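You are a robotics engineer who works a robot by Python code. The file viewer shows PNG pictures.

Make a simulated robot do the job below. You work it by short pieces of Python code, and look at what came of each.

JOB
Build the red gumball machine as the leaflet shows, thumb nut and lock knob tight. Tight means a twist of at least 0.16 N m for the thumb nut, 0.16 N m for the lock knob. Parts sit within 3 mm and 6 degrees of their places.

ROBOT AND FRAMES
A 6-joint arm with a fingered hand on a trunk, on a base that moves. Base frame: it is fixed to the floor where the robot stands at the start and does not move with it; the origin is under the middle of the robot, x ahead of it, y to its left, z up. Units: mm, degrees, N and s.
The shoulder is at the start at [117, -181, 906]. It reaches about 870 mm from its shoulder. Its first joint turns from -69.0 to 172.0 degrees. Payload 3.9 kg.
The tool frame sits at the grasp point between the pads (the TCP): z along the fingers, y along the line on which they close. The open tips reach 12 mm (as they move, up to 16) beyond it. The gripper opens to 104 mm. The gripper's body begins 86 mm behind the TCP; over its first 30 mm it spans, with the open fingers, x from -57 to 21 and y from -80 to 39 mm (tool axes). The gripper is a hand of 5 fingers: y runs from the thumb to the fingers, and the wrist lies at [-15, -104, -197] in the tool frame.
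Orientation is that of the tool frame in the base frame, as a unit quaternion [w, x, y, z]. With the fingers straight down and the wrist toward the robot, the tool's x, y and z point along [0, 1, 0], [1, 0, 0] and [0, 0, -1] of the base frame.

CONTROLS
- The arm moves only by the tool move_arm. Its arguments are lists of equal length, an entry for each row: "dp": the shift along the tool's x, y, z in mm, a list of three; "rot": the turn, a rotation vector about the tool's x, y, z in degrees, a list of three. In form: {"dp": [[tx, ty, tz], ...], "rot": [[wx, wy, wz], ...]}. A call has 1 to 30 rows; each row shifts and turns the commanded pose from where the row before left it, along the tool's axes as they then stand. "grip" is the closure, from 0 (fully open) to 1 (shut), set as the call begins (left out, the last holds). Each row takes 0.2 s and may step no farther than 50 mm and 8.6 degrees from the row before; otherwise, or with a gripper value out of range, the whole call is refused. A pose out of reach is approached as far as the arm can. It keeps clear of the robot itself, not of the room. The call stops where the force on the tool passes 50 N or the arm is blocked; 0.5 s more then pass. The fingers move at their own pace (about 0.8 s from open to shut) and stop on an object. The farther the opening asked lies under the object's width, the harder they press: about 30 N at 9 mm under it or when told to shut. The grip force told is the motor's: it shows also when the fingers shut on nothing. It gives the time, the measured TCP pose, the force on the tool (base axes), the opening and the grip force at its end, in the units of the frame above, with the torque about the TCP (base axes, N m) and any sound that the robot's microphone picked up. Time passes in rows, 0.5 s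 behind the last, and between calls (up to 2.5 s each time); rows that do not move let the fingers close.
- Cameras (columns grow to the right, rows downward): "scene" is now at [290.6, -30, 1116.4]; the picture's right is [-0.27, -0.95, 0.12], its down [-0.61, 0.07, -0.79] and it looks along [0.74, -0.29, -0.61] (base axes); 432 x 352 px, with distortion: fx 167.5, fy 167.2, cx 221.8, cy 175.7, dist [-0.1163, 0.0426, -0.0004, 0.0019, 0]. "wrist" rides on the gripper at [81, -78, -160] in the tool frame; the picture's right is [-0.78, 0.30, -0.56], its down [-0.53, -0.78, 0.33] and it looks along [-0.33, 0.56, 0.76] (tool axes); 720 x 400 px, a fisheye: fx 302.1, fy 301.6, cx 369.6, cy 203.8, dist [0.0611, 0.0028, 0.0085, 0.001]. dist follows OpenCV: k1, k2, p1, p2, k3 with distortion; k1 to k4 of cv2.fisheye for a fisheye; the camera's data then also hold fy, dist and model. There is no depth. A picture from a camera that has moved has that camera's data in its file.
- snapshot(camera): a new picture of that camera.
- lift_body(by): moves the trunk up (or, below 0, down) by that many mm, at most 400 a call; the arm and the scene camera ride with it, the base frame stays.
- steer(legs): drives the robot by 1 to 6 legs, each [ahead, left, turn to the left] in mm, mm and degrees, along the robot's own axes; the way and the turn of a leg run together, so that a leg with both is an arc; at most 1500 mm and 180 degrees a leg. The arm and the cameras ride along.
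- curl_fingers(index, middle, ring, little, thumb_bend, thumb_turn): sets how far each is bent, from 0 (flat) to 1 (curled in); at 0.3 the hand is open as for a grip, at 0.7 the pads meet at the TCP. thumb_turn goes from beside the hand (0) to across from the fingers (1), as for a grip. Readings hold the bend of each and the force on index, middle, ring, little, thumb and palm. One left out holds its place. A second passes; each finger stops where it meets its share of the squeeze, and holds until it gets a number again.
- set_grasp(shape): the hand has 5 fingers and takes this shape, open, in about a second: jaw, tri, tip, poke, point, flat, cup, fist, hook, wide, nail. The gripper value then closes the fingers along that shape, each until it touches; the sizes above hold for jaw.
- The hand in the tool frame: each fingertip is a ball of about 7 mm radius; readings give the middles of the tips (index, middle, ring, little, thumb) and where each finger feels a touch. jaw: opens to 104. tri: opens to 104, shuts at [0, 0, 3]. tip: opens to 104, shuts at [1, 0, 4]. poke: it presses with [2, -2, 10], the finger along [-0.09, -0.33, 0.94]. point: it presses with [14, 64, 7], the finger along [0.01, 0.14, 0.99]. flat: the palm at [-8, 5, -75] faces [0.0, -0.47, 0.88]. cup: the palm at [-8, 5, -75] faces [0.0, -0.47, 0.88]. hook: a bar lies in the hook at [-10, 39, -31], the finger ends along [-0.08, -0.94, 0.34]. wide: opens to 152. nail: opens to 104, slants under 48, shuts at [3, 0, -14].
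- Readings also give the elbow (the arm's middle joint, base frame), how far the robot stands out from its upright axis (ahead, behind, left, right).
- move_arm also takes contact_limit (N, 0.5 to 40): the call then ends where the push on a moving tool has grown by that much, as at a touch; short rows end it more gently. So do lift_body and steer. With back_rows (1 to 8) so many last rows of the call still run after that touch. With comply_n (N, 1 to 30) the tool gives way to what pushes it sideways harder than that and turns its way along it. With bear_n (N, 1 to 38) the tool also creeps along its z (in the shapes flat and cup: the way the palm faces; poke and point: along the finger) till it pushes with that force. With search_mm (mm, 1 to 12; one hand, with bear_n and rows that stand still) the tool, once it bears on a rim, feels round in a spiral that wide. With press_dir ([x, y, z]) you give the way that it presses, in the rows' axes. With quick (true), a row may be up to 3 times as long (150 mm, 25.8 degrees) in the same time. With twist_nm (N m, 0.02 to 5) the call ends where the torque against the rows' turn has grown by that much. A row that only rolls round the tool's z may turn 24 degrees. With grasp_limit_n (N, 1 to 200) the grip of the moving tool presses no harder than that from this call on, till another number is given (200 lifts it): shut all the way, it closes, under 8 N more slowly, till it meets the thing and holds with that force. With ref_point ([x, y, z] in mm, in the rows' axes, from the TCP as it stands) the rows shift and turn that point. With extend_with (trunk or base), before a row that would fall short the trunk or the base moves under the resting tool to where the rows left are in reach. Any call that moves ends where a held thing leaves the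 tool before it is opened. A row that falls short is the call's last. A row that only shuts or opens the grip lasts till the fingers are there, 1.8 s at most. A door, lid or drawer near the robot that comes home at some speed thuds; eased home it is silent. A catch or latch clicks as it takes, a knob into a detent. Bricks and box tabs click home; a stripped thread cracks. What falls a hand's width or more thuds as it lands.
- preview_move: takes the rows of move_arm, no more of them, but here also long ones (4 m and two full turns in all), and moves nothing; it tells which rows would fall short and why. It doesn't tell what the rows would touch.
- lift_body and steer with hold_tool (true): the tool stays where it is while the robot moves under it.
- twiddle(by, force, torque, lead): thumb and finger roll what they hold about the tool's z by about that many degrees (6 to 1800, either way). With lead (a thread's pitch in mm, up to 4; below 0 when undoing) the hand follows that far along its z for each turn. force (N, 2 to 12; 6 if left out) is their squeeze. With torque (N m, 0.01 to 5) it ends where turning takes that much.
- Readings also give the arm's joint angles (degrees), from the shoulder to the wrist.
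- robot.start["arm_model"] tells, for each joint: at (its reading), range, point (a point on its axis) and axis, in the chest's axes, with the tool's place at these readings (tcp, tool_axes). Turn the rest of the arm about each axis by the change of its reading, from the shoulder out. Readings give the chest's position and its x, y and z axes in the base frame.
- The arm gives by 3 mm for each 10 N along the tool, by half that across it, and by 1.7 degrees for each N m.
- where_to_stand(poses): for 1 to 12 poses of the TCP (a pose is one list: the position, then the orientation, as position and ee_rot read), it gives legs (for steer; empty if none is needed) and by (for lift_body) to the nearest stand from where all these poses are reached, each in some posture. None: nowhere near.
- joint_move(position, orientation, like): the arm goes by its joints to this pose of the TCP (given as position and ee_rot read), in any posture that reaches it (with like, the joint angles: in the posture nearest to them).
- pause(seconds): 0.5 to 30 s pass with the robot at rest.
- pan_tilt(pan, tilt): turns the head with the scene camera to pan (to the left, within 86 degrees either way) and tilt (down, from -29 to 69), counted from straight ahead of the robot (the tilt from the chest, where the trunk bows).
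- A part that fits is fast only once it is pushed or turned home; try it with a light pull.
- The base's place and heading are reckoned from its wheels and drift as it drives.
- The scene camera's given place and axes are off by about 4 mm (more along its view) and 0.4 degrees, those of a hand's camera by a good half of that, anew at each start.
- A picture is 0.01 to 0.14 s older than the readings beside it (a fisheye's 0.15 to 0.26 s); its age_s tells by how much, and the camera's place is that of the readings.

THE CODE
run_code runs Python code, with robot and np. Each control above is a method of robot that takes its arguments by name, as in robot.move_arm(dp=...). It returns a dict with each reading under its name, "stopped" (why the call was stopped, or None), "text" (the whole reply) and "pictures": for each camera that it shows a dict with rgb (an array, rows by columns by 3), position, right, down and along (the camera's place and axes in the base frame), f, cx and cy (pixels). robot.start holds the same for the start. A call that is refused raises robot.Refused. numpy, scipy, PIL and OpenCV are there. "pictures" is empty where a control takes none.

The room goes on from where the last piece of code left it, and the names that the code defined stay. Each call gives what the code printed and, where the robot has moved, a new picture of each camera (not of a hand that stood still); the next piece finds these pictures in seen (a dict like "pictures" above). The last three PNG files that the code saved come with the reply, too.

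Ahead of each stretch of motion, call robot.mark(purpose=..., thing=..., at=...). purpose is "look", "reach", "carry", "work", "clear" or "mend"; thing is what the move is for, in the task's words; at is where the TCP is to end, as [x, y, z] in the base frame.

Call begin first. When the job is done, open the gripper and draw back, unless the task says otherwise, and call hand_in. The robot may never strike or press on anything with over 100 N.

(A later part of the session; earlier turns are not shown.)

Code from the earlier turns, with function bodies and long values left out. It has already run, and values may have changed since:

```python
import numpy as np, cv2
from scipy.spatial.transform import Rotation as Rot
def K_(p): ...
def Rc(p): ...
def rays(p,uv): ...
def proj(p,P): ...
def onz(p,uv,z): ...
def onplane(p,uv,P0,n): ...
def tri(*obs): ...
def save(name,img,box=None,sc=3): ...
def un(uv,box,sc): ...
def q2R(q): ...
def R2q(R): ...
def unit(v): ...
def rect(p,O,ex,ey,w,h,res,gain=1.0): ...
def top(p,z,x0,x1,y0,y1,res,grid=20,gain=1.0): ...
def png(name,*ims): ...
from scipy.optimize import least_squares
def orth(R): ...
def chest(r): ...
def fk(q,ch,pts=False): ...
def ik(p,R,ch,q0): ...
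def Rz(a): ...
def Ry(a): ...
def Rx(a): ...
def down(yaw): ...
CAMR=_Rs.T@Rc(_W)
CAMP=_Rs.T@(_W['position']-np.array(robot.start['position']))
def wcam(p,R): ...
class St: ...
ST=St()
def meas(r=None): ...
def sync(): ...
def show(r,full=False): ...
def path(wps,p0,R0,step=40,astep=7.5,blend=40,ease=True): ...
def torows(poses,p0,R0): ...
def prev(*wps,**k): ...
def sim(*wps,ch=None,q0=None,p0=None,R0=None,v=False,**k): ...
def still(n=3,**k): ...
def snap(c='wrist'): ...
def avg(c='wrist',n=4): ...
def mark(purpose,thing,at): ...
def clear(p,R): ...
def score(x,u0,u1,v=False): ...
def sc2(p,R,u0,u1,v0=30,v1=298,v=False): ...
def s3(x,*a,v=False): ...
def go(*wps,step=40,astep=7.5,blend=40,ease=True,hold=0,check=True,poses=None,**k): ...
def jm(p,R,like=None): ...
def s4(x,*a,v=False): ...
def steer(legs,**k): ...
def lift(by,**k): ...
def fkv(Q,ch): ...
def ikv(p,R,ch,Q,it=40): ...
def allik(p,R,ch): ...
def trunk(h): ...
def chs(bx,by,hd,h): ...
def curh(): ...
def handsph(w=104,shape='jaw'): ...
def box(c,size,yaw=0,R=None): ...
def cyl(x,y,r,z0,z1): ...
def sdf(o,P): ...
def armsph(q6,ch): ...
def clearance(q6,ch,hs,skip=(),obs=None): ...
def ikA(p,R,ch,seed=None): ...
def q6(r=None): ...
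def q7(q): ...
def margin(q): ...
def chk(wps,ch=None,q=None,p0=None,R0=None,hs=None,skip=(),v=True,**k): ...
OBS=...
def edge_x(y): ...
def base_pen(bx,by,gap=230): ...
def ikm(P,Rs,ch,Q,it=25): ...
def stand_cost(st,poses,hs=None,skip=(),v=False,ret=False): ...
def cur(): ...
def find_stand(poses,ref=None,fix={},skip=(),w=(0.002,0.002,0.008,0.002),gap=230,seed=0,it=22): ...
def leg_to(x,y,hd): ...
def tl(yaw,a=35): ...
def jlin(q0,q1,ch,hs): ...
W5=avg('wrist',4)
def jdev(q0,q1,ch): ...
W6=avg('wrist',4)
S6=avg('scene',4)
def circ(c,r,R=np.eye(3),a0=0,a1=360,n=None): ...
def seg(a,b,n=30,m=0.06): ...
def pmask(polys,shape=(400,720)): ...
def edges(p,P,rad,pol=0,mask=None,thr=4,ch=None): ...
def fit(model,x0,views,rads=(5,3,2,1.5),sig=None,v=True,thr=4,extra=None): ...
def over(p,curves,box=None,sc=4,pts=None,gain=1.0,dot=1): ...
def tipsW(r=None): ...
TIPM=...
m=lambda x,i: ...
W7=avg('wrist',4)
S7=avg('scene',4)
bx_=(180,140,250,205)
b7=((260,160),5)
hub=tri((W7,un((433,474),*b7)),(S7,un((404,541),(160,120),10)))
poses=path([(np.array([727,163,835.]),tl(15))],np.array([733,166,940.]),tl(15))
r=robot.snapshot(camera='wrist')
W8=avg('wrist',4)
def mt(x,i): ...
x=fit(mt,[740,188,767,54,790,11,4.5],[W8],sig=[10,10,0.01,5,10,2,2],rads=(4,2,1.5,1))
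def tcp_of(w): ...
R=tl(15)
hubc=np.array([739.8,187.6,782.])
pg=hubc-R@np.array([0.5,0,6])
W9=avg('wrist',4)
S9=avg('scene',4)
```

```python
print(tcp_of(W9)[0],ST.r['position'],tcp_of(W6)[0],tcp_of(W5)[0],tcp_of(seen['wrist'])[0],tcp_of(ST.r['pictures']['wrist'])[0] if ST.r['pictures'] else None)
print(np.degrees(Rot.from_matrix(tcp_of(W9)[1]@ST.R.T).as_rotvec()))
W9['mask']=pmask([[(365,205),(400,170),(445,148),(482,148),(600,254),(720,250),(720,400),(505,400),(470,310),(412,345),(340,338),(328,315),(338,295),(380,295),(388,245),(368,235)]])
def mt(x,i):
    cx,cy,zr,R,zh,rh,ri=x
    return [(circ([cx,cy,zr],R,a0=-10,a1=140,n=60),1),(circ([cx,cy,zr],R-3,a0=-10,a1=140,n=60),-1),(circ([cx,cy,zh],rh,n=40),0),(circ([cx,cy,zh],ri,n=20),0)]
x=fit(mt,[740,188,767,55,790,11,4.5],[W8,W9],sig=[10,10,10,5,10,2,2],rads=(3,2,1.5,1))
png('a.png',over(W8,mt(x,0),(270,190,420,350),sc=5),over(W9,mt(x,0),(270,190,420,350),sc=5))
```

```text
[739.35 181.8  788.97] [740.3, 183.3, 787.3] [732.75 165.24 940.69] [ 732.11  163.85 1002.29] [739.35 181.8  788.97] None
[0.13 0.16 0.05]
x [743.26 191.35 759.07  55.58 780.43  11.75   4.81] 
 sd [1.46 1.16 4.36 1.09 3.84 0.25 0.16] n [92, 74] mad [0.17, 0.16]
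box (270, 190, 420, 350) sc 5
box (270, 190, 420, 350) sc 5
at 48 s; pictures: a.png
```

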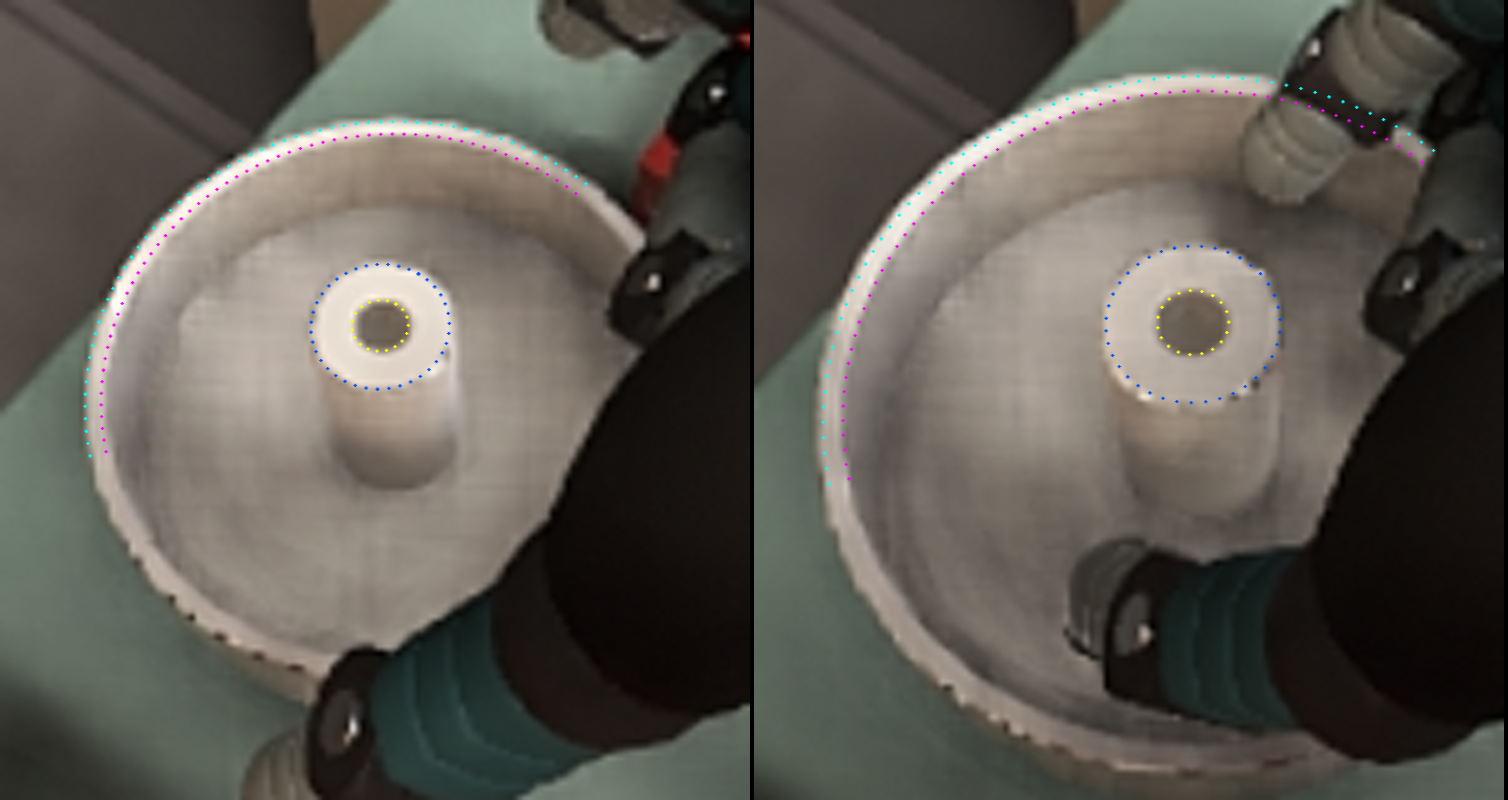

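```python
CAMP=np.array([81,-78,-160.])
def m4(x,i):
    cx,cy,zr,R,zh,rh,ri,ox,oy=x
    if i<2: return [(circ([ox,oy,zr],R,n=120),1)]
    return [(circ([cx,cy,zr],R,a0=-10,a1=140,n=60),1),(circ([cx,cy,zh],rh,n=40),0),(circ([cx,cy,zh],ri,n=20),0)]
x=fit(m4,[741.5,190,764,54.3,785.5,11.5,4.7,729,164],[W5,W6,W8,W9],sig=[10,10,10,5,10,2,2,10,10],rads=(3,2,1.5,1))
print(tcp_of(W9)[0],ST.p)
print(tri((W7,(443,96)),(W9,(457,78)),(W6,(432,146))))
print(tri((W7,(221,332)),(W9,(187,365)),(W6,(275,367)),(W5,(291,372))))
print(onz(W9,un((535,742),(270,170),6),742),onz(W8,un((555,685),(270,190),7),742))
```

```text
x [741.87 190.19 764.67  54.16 784.1   11.5    4.73 728.46 163.3 ] 
 sd [0.85 0.74 2.17 0.39 2.31 0.17 0.15 0.46 0.28] n [31, 55, 76, 55] mad [0.36, 0.15, 0.19, 0.23]
[739.82 183.5  786.98] [740.8  183.88 786.63]
(array([1061.95,  232.52,  741.3 ]), [2.5, 1.4, 1.1])
(array([640.5 , 194.39, 859.28]), [0.5, 0.6, 0.4, 0.9])
[730.83 183.07 742.  ] [730.69 181.76 742.  ]
at 48 s; pictures: none, as the robot has not moved
```

```python
R=tl(15); pg=np.array([741.9,190.2,776.5])-R@np.array([0.3,0,3.5])+[0.7,0.3,-0.3]
mark('reach','tray',pg)
go((pg,R),step=6,contact_limit=5)
r=still(1,grip=1.0,grasp_limit_n=20); print(r['fingertips']); print([l for l in r['text'].split('\n') if 'touch' in l])
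W10=avg('wrist',3); print(tcp_of(W10)[0])
png('a.png',over(W10,m4(x,3),(270,170,450,350),sc=6,pts=tipsW()))
```

```text
t 49.0 stop None | p [743.5 188.7 778.5] err [ 0.32  0.38 -0.39] rerr [-0.21  0.07  0.12] | F [0.9, -0.1, 0.3] M [0.01, -0.01, 0.01] | w 52.5 gf 0.1 [0.0, 0.1, 0.1, 0.1, 0.0, 0.0] | q [18.9, 25.5, 0.0, 92.6, 45.8, -61.5, 23.5]
   > joints allow a turn about the tool's z of: [130.0, -80.0]
t 51.2 stop None | p [743.3 189.1 778.8] err [ 0.12  0.78 -0.09] rerr [-0.21  0.07  0.12] | F [0.4, -0.2, 0.4] M [0.01, 0.01, 0.0] | w 14.8 gf 19.7 [18.4, 0.0, 0.0, 0.1, 18.4, 0.0] | q [18.9, 25.4, 0.0, 92.6, 45.8, -61.5, 23.6]
   > mean force: [0.13, 0.01, 0.08]
   > touch: [[1.8, 9.9, 3.3], -, -, -, [0.4, -12.9, 2.9]]
   > joints allow a turn about the tool's z of: [130.0, -80.0]
[[1.4, 13.5, 3.8], [-6.9, -3.0, -54.4], [-25.1, -7.6, -61.3], [-35.2, -7.1, -67.2], [0.0, -17.5, 3.2]]
['touch: [[1.8, 9.9, 3.3], -, -, -, [0.4, -12.9, 2.9]]']
[744.02 188.26 779.51]
box (270, 170, 450, 350) sc 6
at 51 s; pictures: scene, wrist, a.png
```

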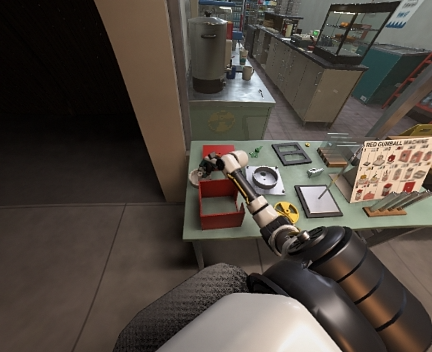

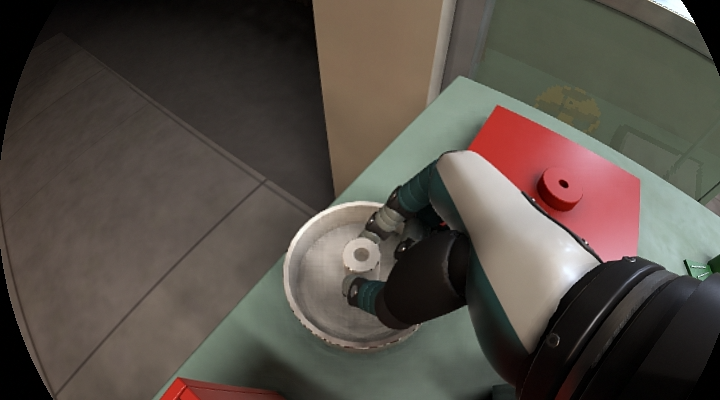

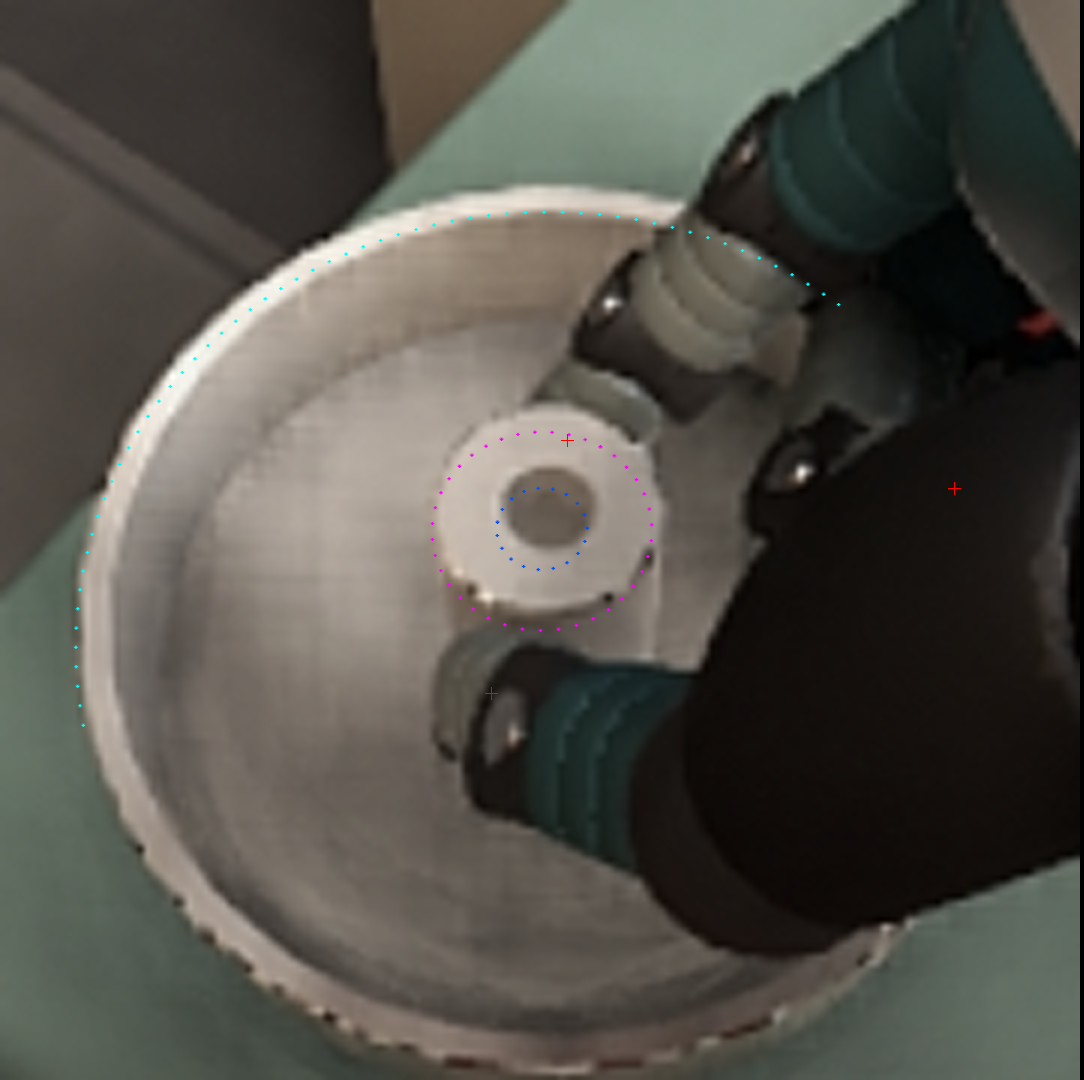

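```python
OBS.pop('tray'); hs=handsph(24,'tip')
p1=np.array([743,188,1150.]); o=chk([(p1,R)],hs=hs)
c0=cur()
for hd in (0,-15,-22,-30):
    C=clearance(o['q'],chs(c0[0],c0[1],hd,c0[3]),hs); print(hd,sorted([(round(v[0]),k) for k,v in C.items()])[:2])
mark('carry','tray',p1)
poses=path([(ST.p+[0,0,12],R)],ST.p,R,step=6,ease=False)+path([(p1,R)],ST.p+[0,0,12],R,step=36)
go(poses=poses)
print(ST.r['fingertips'])
W11=avg('wrist',3); png('a.png',over(W10,[],(270,170,450,360),sc=4),over(W11,[],(270,170,450,360),sc=4))
```

```text
err 0.0 sv 69 margin 8 dq 6 q [  59.   33.  106.   54. -107.   48.] {'body': (9, 45), 'lid': (24, 8), 'coin': (27, 6), 'table': (30, 37)}
0 [(162, 'rod'), (218, 'wheel')]
-15 [(84, 'rod'), (270, 'wheel')]
-22 [(81, 'rod'), (279, 'leaflet')]
-30 [(109, 'rod'), (294, 'leaflet')]
t 54.2 stop None | p [ 743.4  188.1 1148.8] err [ 0.4  0.1 -1.2] rerr [-0.17  0.17  0.05] | F [0.2, 0.4, 0.1] M [-0.01, -0.03, 0.0] | w 14.1 gf 19.9 [18.4, 0.0, 0.0, 0.0, 18.3, 0.0] | q [58.7, 32.6, 0.0, 105.7, 53.8, -106.9, 47.7]
   > touch: [[2.3, 9.9, 4.2], -, -, -, [2.3, -11.7, 3.1]]
   > joints allow a turn about the tool's z of: [10.0, -100.0]
[[1.4, 13.5, 3.8], [-8.8, -1.7, -58.9], [-25.3, -4.1, -66.2], [-37.3, -6.2, -69.8], [1.6, -16.9, 3.1]]
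box (270, 170, 450, 360) sc 4
box (270, 170, 450, 360) sc 4
at 54 s; pictures: scene, wrist, a.png
```

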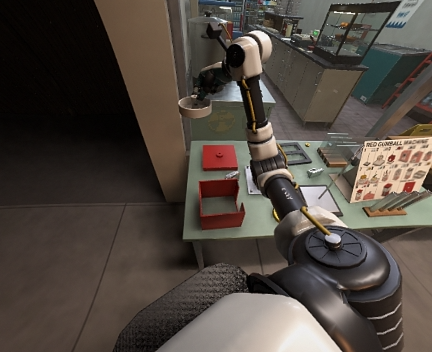

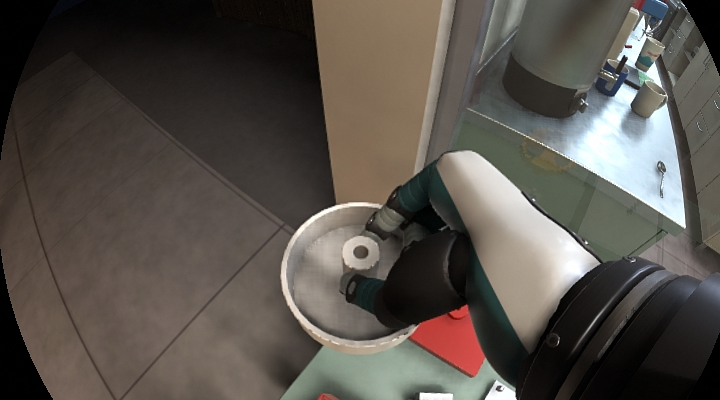

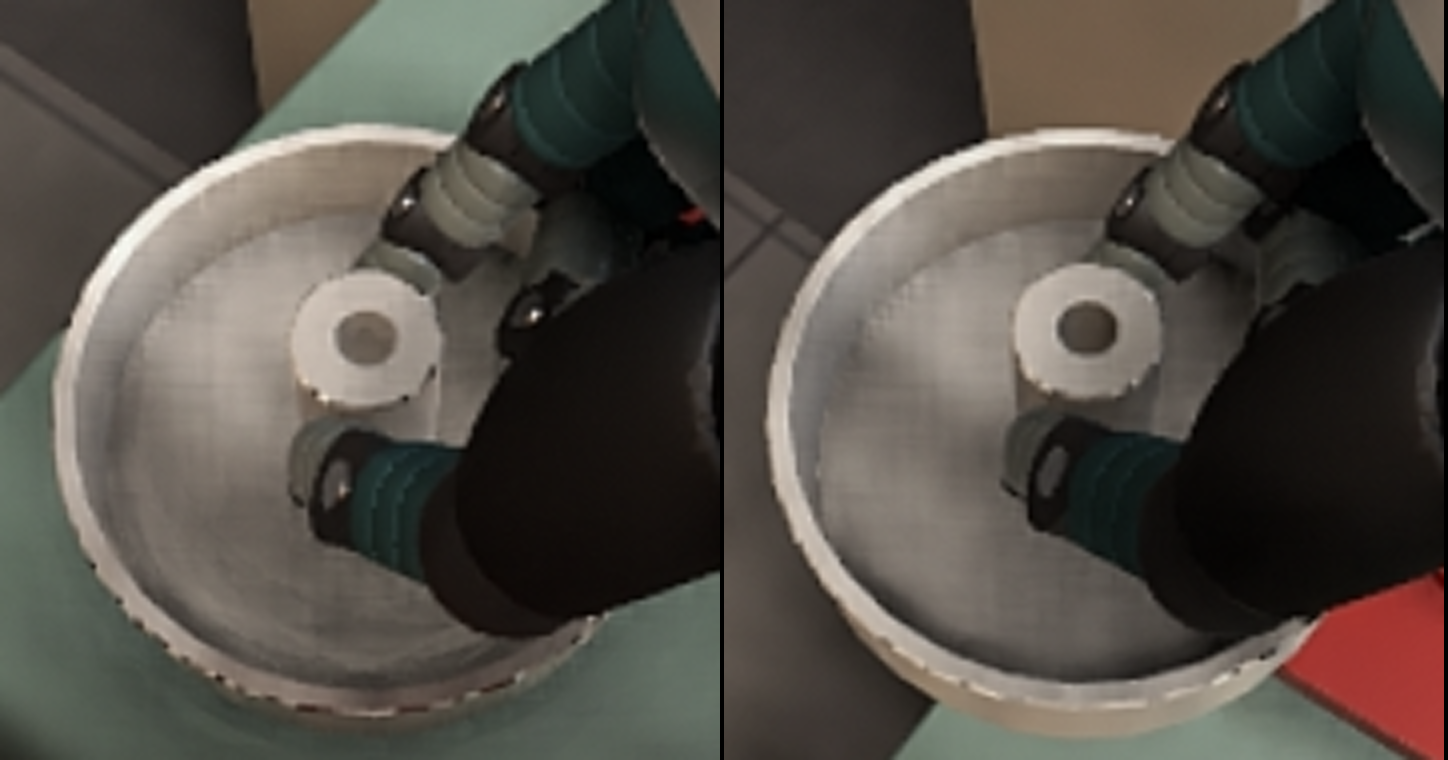

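```python
mark('carry','tray',[459,-348,1150])
steer([[0,0,-57]])
r=robot.pan_tilt(pan=-10,tilt=38); ST.r=r
W12=avg('wrist',4); S12=avg('scene',4)
save('a.png',W12,(180,100,480,400),4); save('b.png',S12,(140,90,330,280),6)
```

```text
t 57.2 stop None | p [ 462.9 -347.6 1148.6] err [0. 0. 0.] rerr [0. 0. 0.] | F [0.3, -0.4, -0.3] M [0.0, 0.0, 0.03] | w 14.0 gf 19.8 [18.0, 0.0, 0.0, 0.1, 18.1, 0.0] | q [58.6, 32.6, 0.0, 105.8, 53.8, -106.8, 47.7]
   > touch: [[1.8, 9.8, 4.1], -, -, -, [2.1, -12.4, 3.6]]
   base [102.6, 181.6, -28.7] chest [98.3, 183.3, 1177.5] out [607.0, 315.0, 290.0, 439.0]
at 58 s; pictures: scene, wrist, a.png, b.png
```

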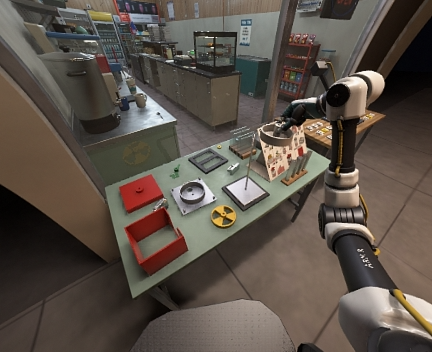

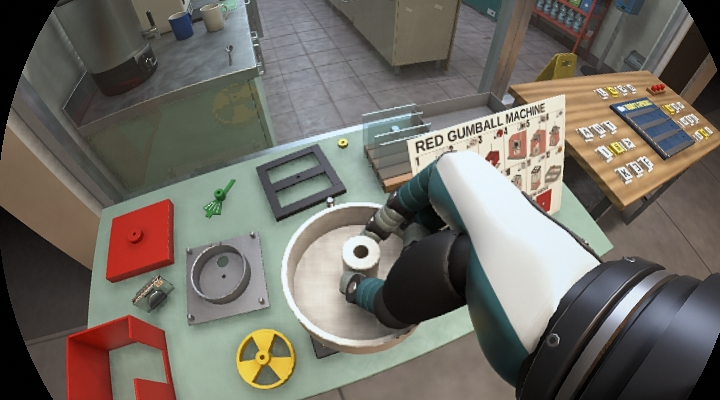

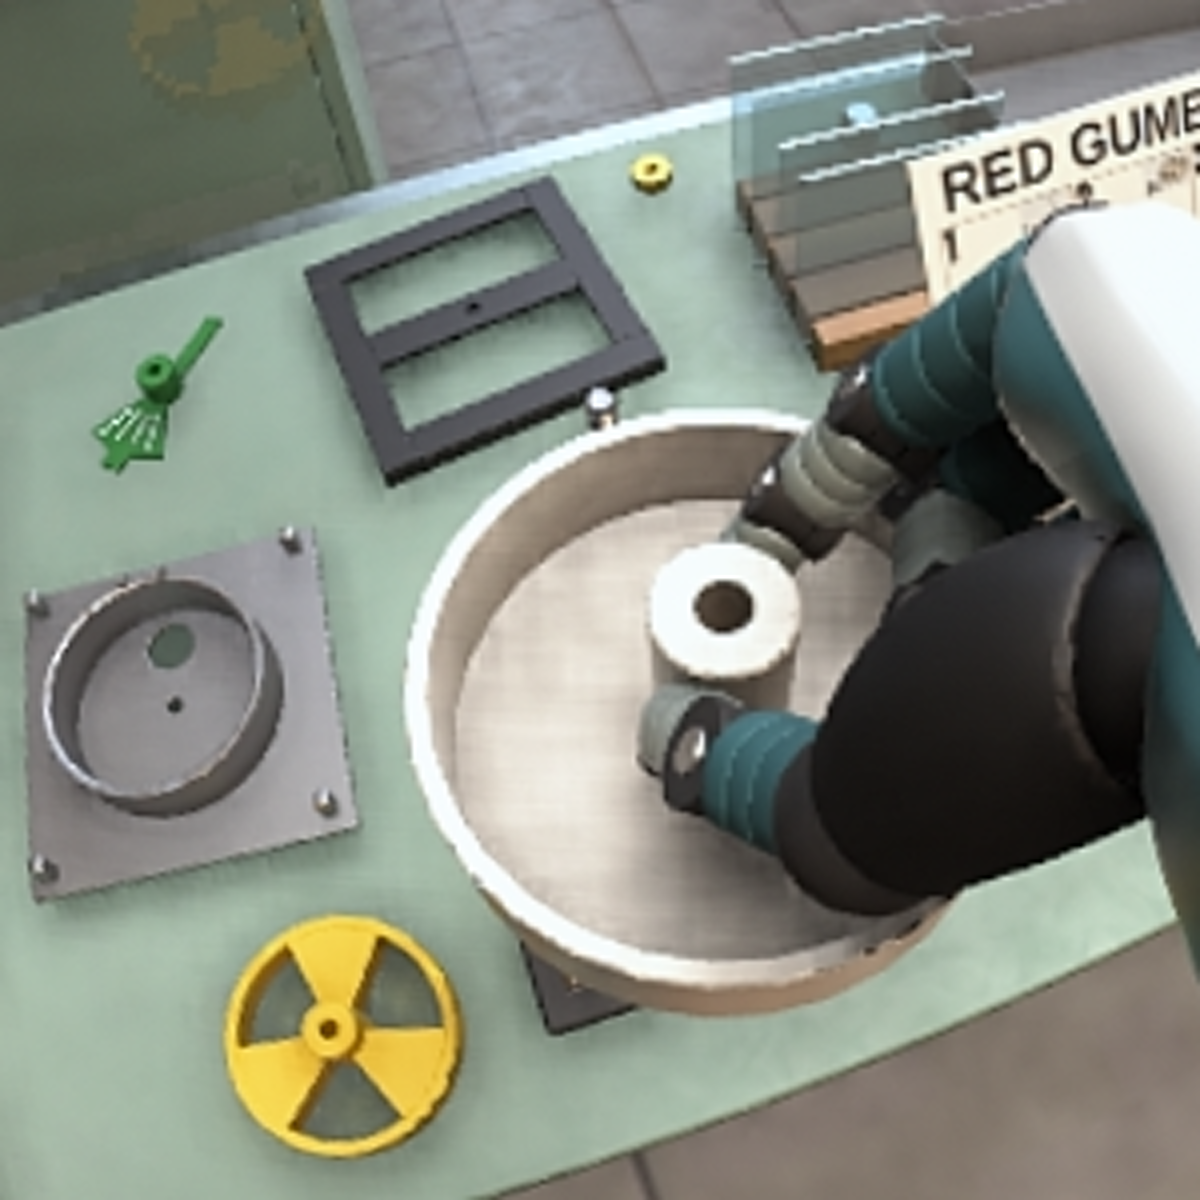

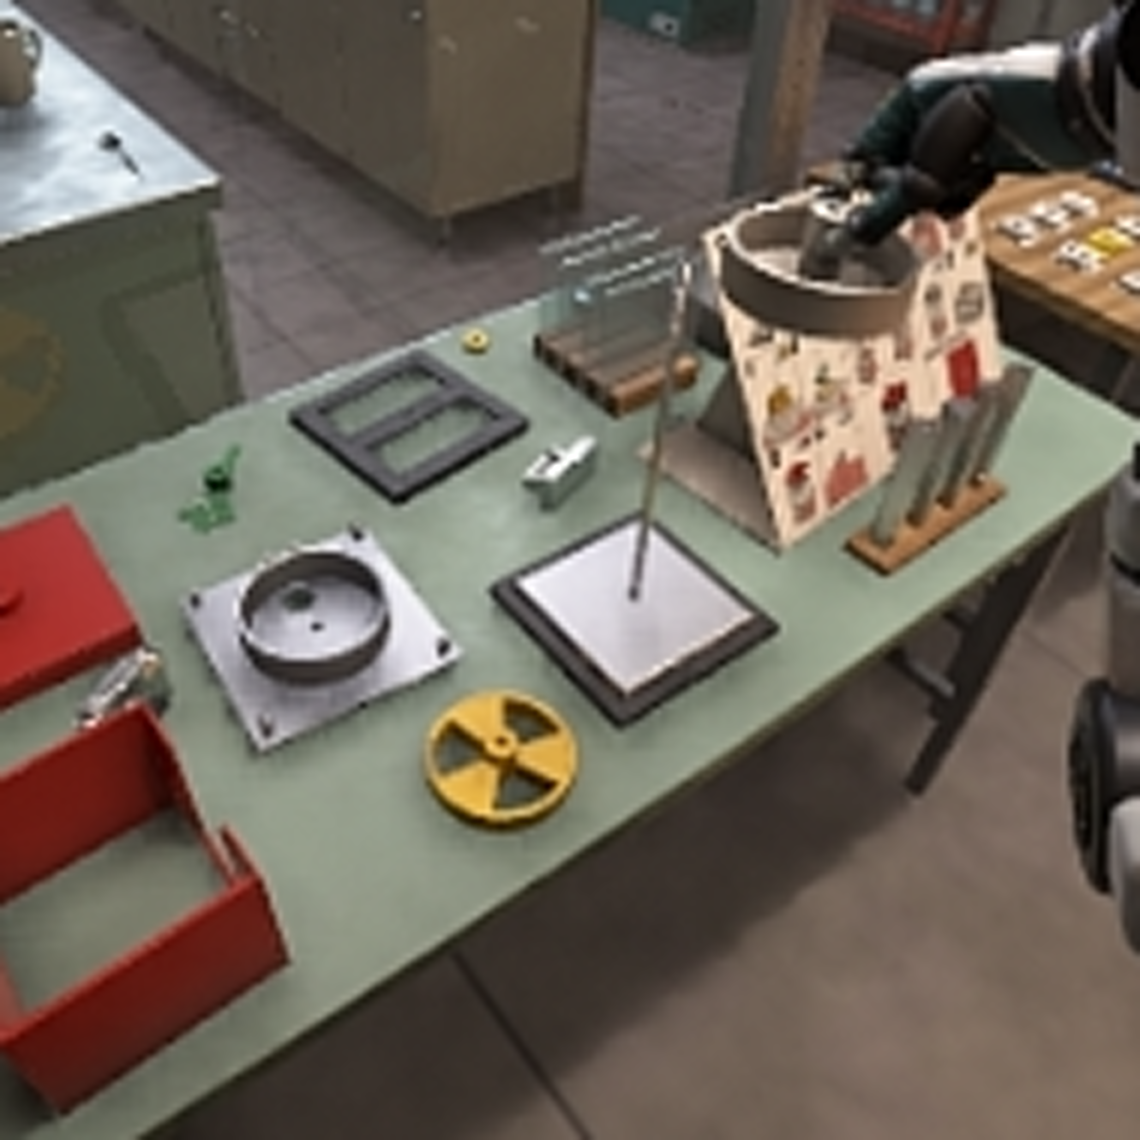

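```python
PM=pmask([[(355,236),(368,208),(398,182),(445,148),(482,148),(600,254),(720,250),(720,400),(505,400),(470,310),(415,330),(385,332),(372,315),(345,305),(337,290),(340,270),(356,269),(380,277),(384,255),(378,243)]])
for w in(W10,W11,W12): w['mask']=PM
def rv(a,b,c=0): return Rot.from_rotvec(np.radians([a,b,c])).as_matrix()
def traycurves(c,Rm,w,g):
    R_,Ri,hh,hf,hb=g
    d=Rm.T@(c-w['position']); a=np.degrees(np.arctan2(d[1],d[0])); z=Rm[:,2]
    return [circ(c,R_,Rm,a-110,a+110,60),circ(c,Ri,Rm,n=100),circ(c+z*hh,11.5,Rm,n=40),circ(c+z*hh,4.65,Rm,n=20),circ(c-z*hf,Ri,Rm,a-80,a+80,40),circ(c-z*hb,R_,Rm,a+150,a+210,20)]
def mm(x,i):
    g=x[:5]
    if i==0: return traycurves(np.array([x[5],x[6],x[7]]),np.eye(3),W9,g)[:5]
    return traycurves(x[8:11],rv(x[11],x[12]),W12,g)
p12,R12=tcp_of(W12)
c0=p12+R12@R.T@(np.array([741.9,190.2,764.7])-[744,188.3,779.5])
x=np.array([54.2,51,19.4,22,25,741.9,190.2,764.7,*c0,0,0.])
m1=lambda y,i: traycurves(y[:3],rv(y[3],y[4]),W12,x[:5])
y=fit(m1,[*c0,-4,-3],[W12],rads=(6,4,3,2))
x[8:]=y
x=fit(mm,x,[W9,W12],sig=[0.3,2,3,3,3,3,3,3,10,10,10,10,10],rads=(2.5,2,1.5,1))
png('a.png',over(W12,mm(x,1),(270,190,430,365),sc=6),over(W9,mm(x,0),(270,190,430,365),sc=4))
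print(p12, tri((W12,un((600,404),(180,100),4)),(S12,un((688,266),(140,90),6))),onz(W12,un((600,404),(180,100),4),1080),onz(S12,un((636,597),(140,90),6),755))
```

```text
x [ 462.55 -343.88 1136.06   -0.41   -5.65] 
 sd [0.2  0.19 0.45 0.63 0.39] n [100] mad [0.3]
x [  54.53   50.79   20.35   23.66   25.03  740.81  189.77  765.76  462.76 -343.76 1135.21   -0.32   -6.66] 
 sd [0.5  0.46 0.46 0.59 3.54 0.6  0.45 1.74 0.71 0.28 1.76 0.45 0.38] n [106, 83] mad [0.09, 0.17]
box (270, 190, 430, 365) sc 6
box (270, 190, 430, 365) sc 4
[ 463.37 -347.56 1149.42] (array([ 569.16, -354.46, 1077.24]), [0.7, 0.7]) [ 566.38 -354.15 1080.  ] [ 574.89 -361.15  755.  ]
at 58 s; pictures: a.png
```

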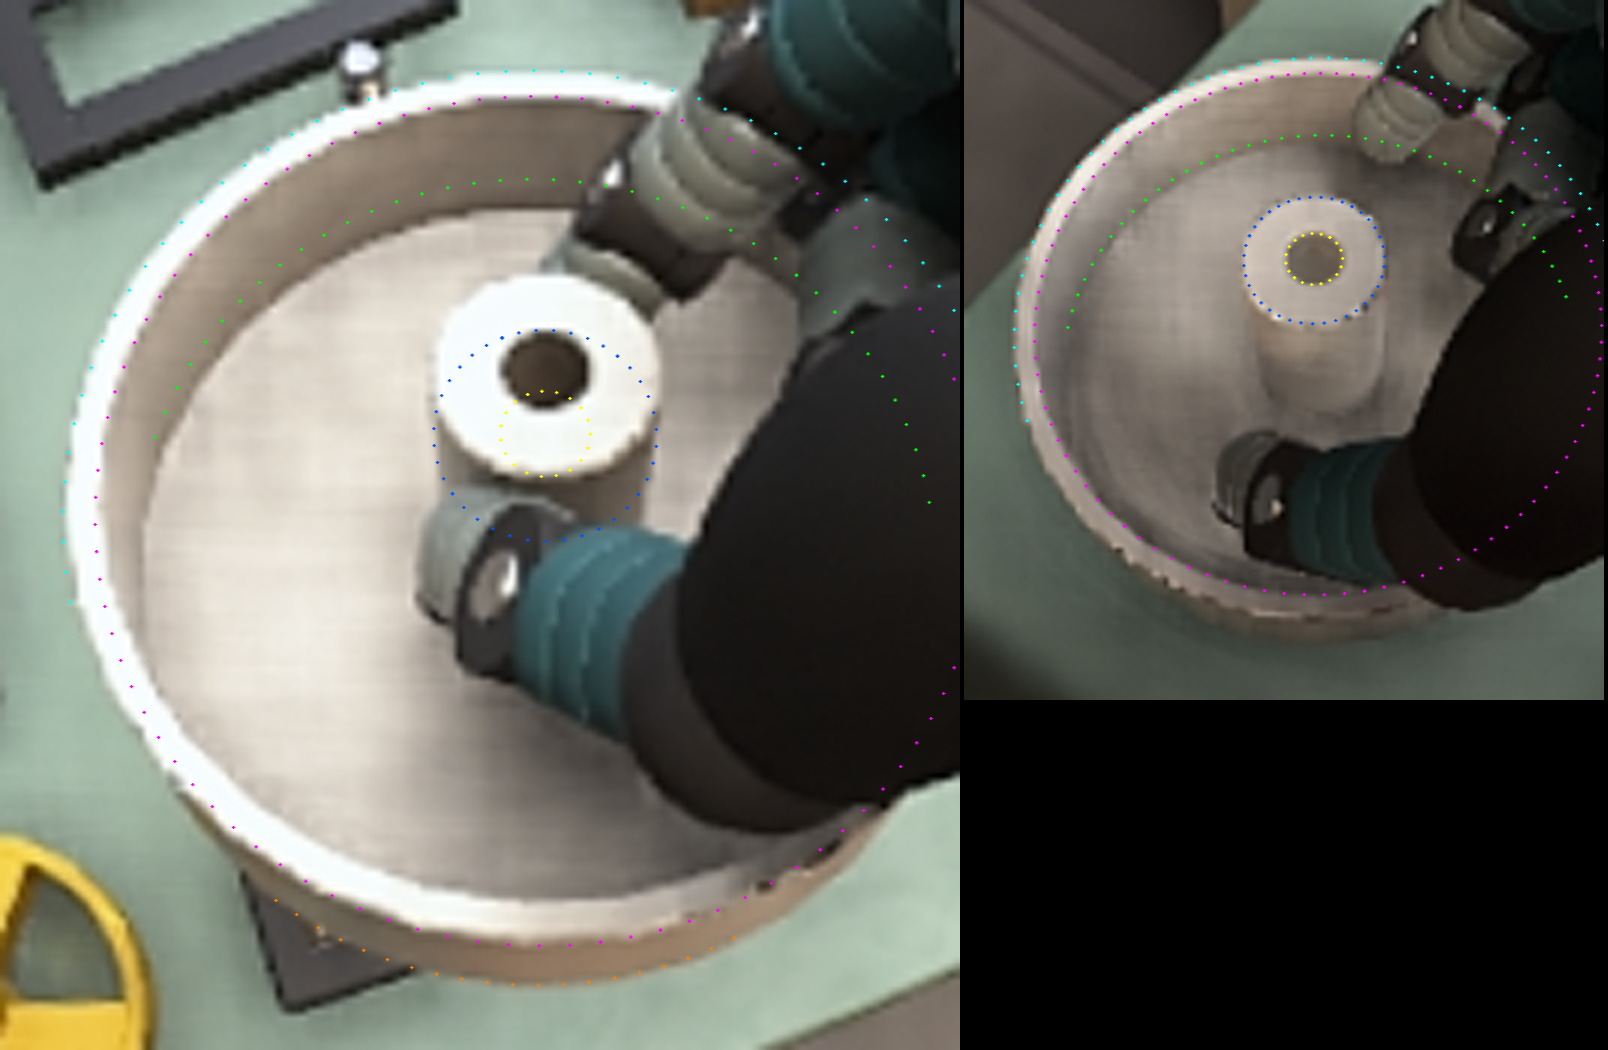

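```python
lib8=r'''
def rv(a,b,c=0): return Rot.from_rotvec(np.radians([a,b,c])).as_matrix()
def pdist(U,pts):
    a=U[:-1]; d=U[1:]-a; L=(d*d).sum(1)+1e-12; out=[]
    for q in np.asarray(pts,float).reshape(-1,2):
        t=np.clip(((q-a)*d).sum(1)/L,0,1); e=q-a-t[:,None]*d; k=np.argmin((e*e).sum(1))
        out.append((e[k,0]*d[k,1]-e[k,1]*d[k,0])/np.sqrt(L[k]))
    return np.array(out)
def fitpts(model,x0,views,pts,sig=None):
    """pts[i]: {curve index: pixel points on it}"""
    x0=np.array(x0,float); sig=np.full(len(x0),1e3) if sig is None else np.array(sig,float)
    def f(x):
        r=[(x-x0)/sig*0.5]
        for i,p in enumerate(views):
            C=model(x,i)
            for k,q in pts[i].items():
                c=C[k]; r.append(pdist(proj(p,c[0] if isinstance(c,tuple) else c),q))
        return np.concatenate(r)
    s=least_squares(f,x0,loss='soft_l1',x_scale='jac'); print('pts x',s.x,'rms',np.sqrt((s.fun[len(x0):]**2).mean()).round(2)); return s.x
def tcp_of(w):
    R=Rc(w)@CAMR.T; return w['position']-R@CAMP,R
def align(a,b=(0,0,1)):
    """least rotation that takes a to b"""
    a=unit(a); b=unit(b); v=np.cross(a,b); n=np.linalg.norm(v)
    return np.eye(3) if n<1e-9 else Rot.from_rotvec(v/n*np.arctan2(n,a@b)).as_matrix()
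'''
open('lib8.py','w').write(lib8); exec(lib8)
bb=((270,190),6)
P={0:un([(530,70),(200,205),(68,500)],*bb),1:un([(530,97),(225,215),(102,480),(230,770),(530,900)],*bb),2:un([(546,273),(433,372),(660,378),(545,478)],*bb),3:un([(546,330),(502,370),(591,370),(546,409)],*bb),4:un([(500,208),(250,325)],*bb),5:un([(540,986)],*bb)}
g=np.array([54.4,50.9,20.2,22,25]); m1=lambda y,i: traycurves(y[:3],rv(y[3],y[4]),W12,g)
y=fitpts(m1,[*c0,0,8],[W12],[P])
x=np.r_[g,741,189.8,765.5,y]
x=fit(mm,x,[W9,W12],sig=[0.3,2,3,3,3,3,3,3,10,10,10,10,10],rads=(2.5,2,1.5,1))
png('a.png',over(W12,mm(x,1),(270,190,430,365),sc=6),over(W9,mm(x,0),(270,190,430,365),sc=4))
```

```text
pts x [ 464.88 -345.76 1138.52    1.26    2.38] rms 0.9
x [  54.3    50.45   20.53   26.89   31.05  740.38  189.55  766.67  465.34 -345.49 1138.03    1.94    0.87] 
 sd [0.32 0.3  0.35 0.36 1.76 0.42 0.34 1.18 0.48 0.2  1.19 0.25 0.25] n [111, 137] mad [0.12, 0.11]
box (270, 190, 430, 365) sc 6
box (270, 190, 430, 365) sc 4
at 58 s; pictures: a.png
```

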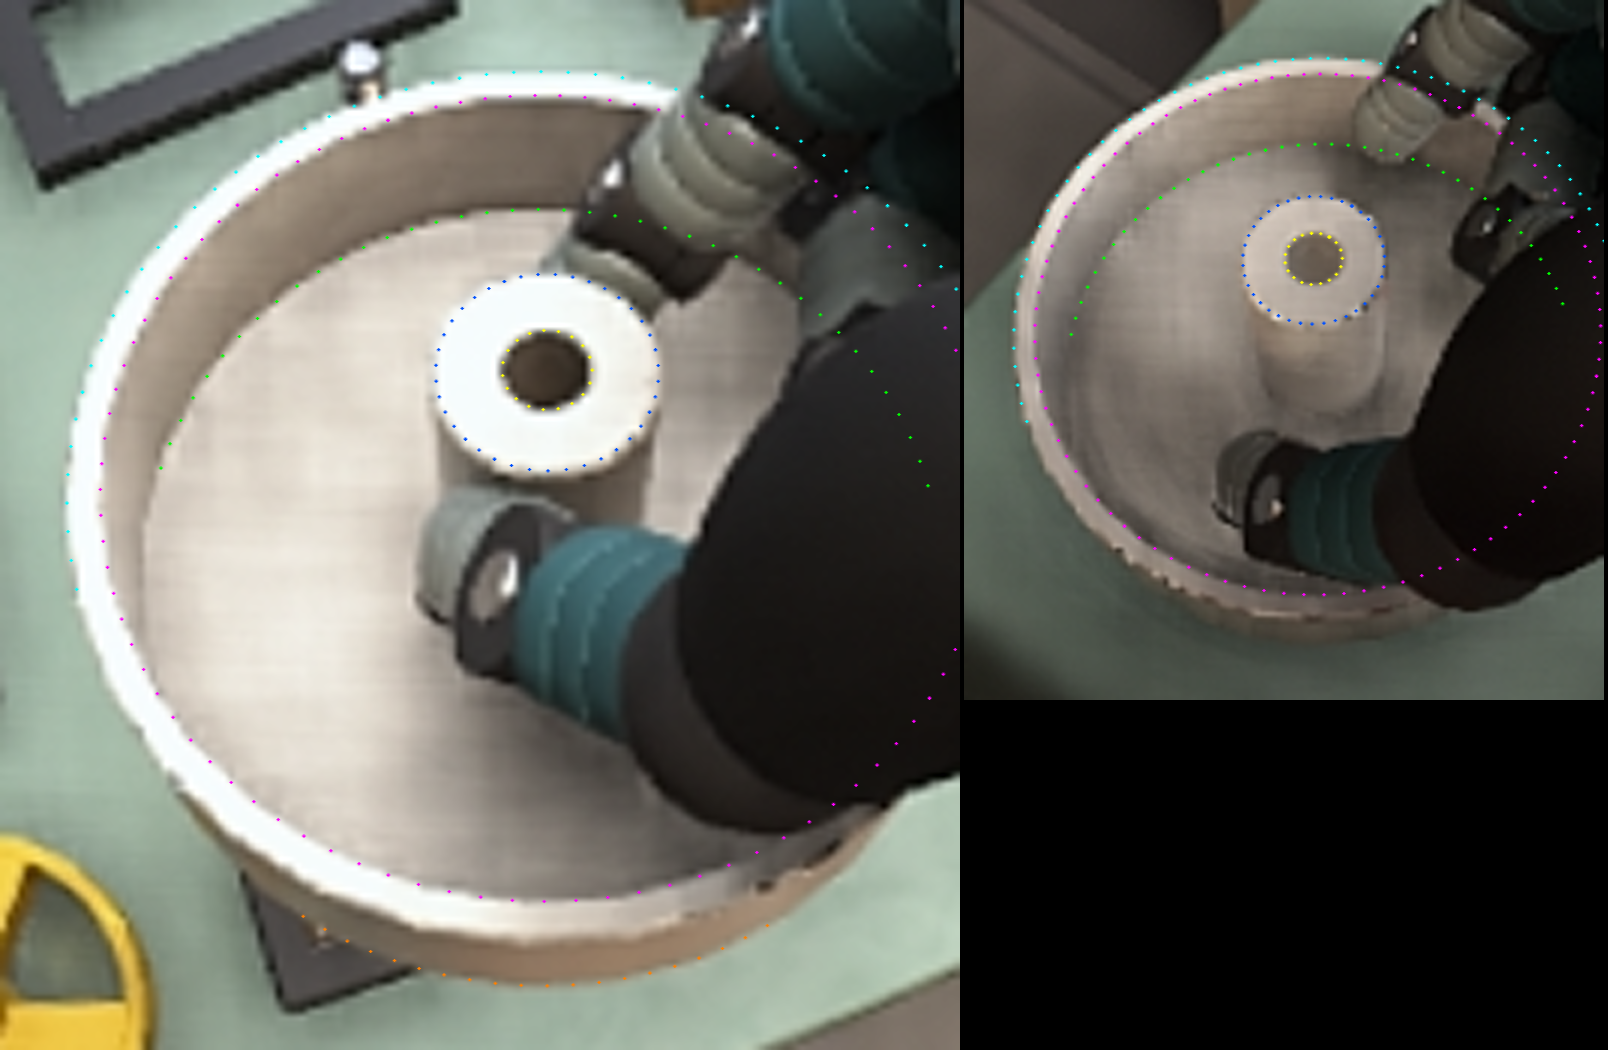

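```python
TG=x[:5].copy(); cT=x[8:11]; RT=rv(x[11],x[12])
hole_t=R12.T@(cT-30*RT[:,2]-p12); ax_t=R12.T@RT[:,2]; print(hole_t,ax_t)
Rn=tl(-50); Rn=align(Rn@ax_t)@Rn
rod=np.array([569.2,-354.5,1078]); x0=Rz(-50)[:,1]
pv=rod-82*x0+[0,0,20]-Rn@hole_t; print(pv)
pin=rod-Rn@hole_t
chk([(pv,Rn),(pin+[0,0,20],Rn),(pin-[0,0,325],Rn)],hs=hs,blend=0)
mark('carry','tray',pv)
go((pv,Rn),step=25,hold=1)
W13=avg('wrist',4); W13['mask']=PM
png('a.png',over(W13,[seg(rod,rod-[0,0,325])],(180,170,430,400),sc=5))
```

```text
[-21.04  -0.82  35.77] [ 0.56  0.03 -0.83]
[ 504.01 -408.55 1139.42]
err 0.0 sv 70 margin 8 dq 9 q [ 34.  11.  77.  25. -59.  28.] {'rod': (6, 21), 'table': (45, 37), 'leaflet': (97, 8), 'chute': (114, 20)}
t 60.4 stop None | p [ 505.2 -408.7 1140.4] err [ 1.19 -0.15  0.98] rerr [0.18 0.2  0.29] | F [-0.3, -0.1, 0.7] M [-0.01, 0.04, 0.02] | w 14.0 gf 20.1 [18.0, 0.0, 0.0, 0.1, 17.9, 0.0] | q [64.1, 25.9, 0.0, 90.8, 37.5, -100.9, 39.8]
   > touch: [[2.0, 9.9, 4.0], -, -, -, [2.0, -12.5, 2.7]]
   > joints allow a turn about the tool's z of: [30.0, -90.0]
box (180, 170, 430, 400) sc 5
at 60 s; pictures: scene, wrist, a.png
```

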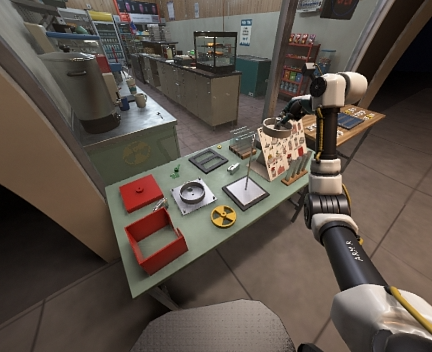

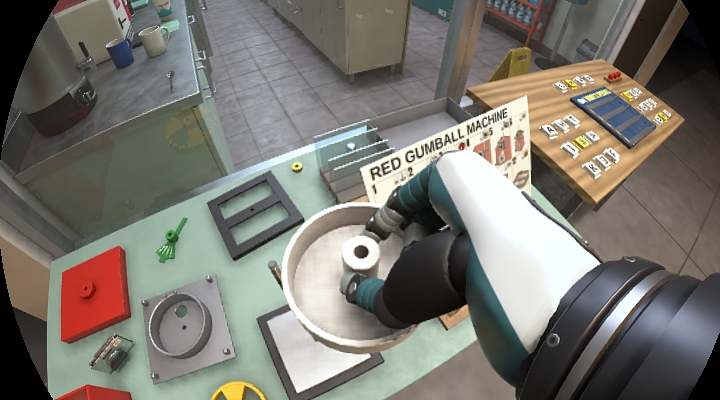

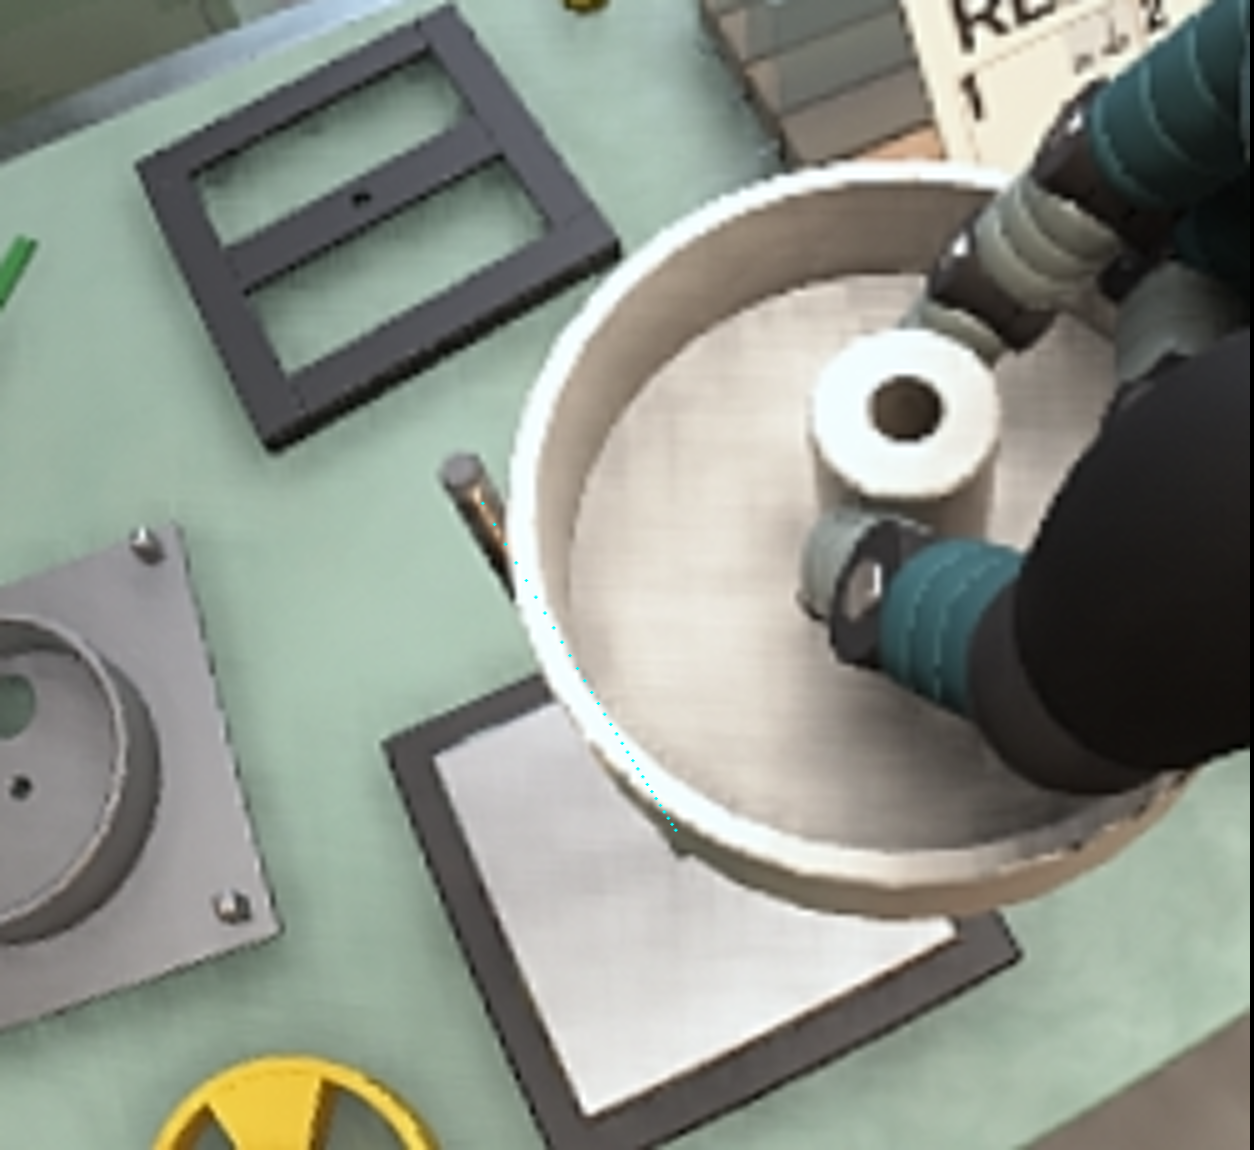

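```python
lib9=r'''
def sil(w,a,b,r,n=20):
    """the two outline edges of a cylinder from a to b"""
    a=np.asarray(a,float); b=np.asarray(b,float); s=unit(np.cross(b-a,a-w['position']))
    return [seg(a+s*r,b+s*r,n),seg(a-s*r,b-s*r,n)]
def sq(c,hx,hy,R,n=30,m=0.06):
    c=np.asarray(c,float); P=[c+R@np.array([sx*hx,sy*hy,0]) for sx,sy in[(-1,-1),(1,-1),(1,1),(-1,1)]]
    return [seg(P[k],P[(k+1)%4],n,m) for k in range(4)]   # -y, +x, +y, -x sides
def hull_mask(w,P,grow=3):
    m=np.zeros(w['rgb'].shape[:2],np.uint8); U=proj(w,P); cv2.fillConvexPoly(m,cv2.convexHull(np.clip(U,-2000,3000).astype(np.int32)),1)
    return cv2.dilate(m,np.ones((2*grow+1,2*grow+1),np.uint8))
def withmask(w,m):
    v=dict(w); v['mask']=m; return v
'''
open('lib9.py','w').write(lib9); exec(lib9)
p13,R13=tcp_of(W13)
m1=lambda y,i: traycurves(y[:3],rv(y[3],y[4]),W13,TG)
y=fit(m1,[*(p13+R13@(hole_t+30*ax_t)),0,0],[W13],rads=(2.5,2,1.5,1))
print('hole_t',R13.T@(y[:3]-30*rv(y[3],y[4])[:,2]-p13),hole_t)
TM=hull_mask(W13,np.r_[circ(y[:3],54.5),circ(y[:3]-[0,0,31],54.5)],2)|PM
t0=tri((W12,un((361,61),(270,190),6)),(W13,un((461,472),(180,170),5))); print(t0)
V=[withmask(W12,TM),withmask(W13,TM)]
def mr(x,i):
    c=x[:3]; o=[circ(c,x[3],n=16)]+sil(V[i],c-[0,0,3],c-[0,0,45],x[3])
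    o+=sq([x[0],x[1],x[4]],x[5],x[5],Rz(x[6]))+sq([x[0],x[1],x[4]-x[8]],x[7],x[7],Rz(x[6]))
    return o
x=fit(mr,[*t0[0],3.5,752,74,-3.5,89,6],V,sig=[3,3,3,1,5,3,2,3,1],rads=(3,2,1.5,1))
png('a.png',over(W13,mr(x,1),(240,240,400,400),sc=6),over(W12,mr(x,0),(300,180,360,380),sc=5))
```

```text
x [ 506.64 -407.67 1127.34   -0.03    0.02] 
 sd [0.13 0.07 0.29 0.22 0.16] n [136] mad [0.1]
hole_t [-21.22  -0.69  35.82] [-21.04  -0.82  35.77]
(array([ 561.7 , -353.87, 1086.97]), [0.6, 0.6])
x [ 563.48 -354.05 1086.16    3.7   764.72   71.07   -3.69   89.99   10.91] 
 sd [1.17 0.21 2.1  0.23 5.04 0.67 0.15 0.76 1.49] n [15, 137] mad [0.15, 0.07]
box (240, 240, 400, 400) sc 6
box (300, 180, 360, 380) sc 5
at 60 s; pictures: a.png
```

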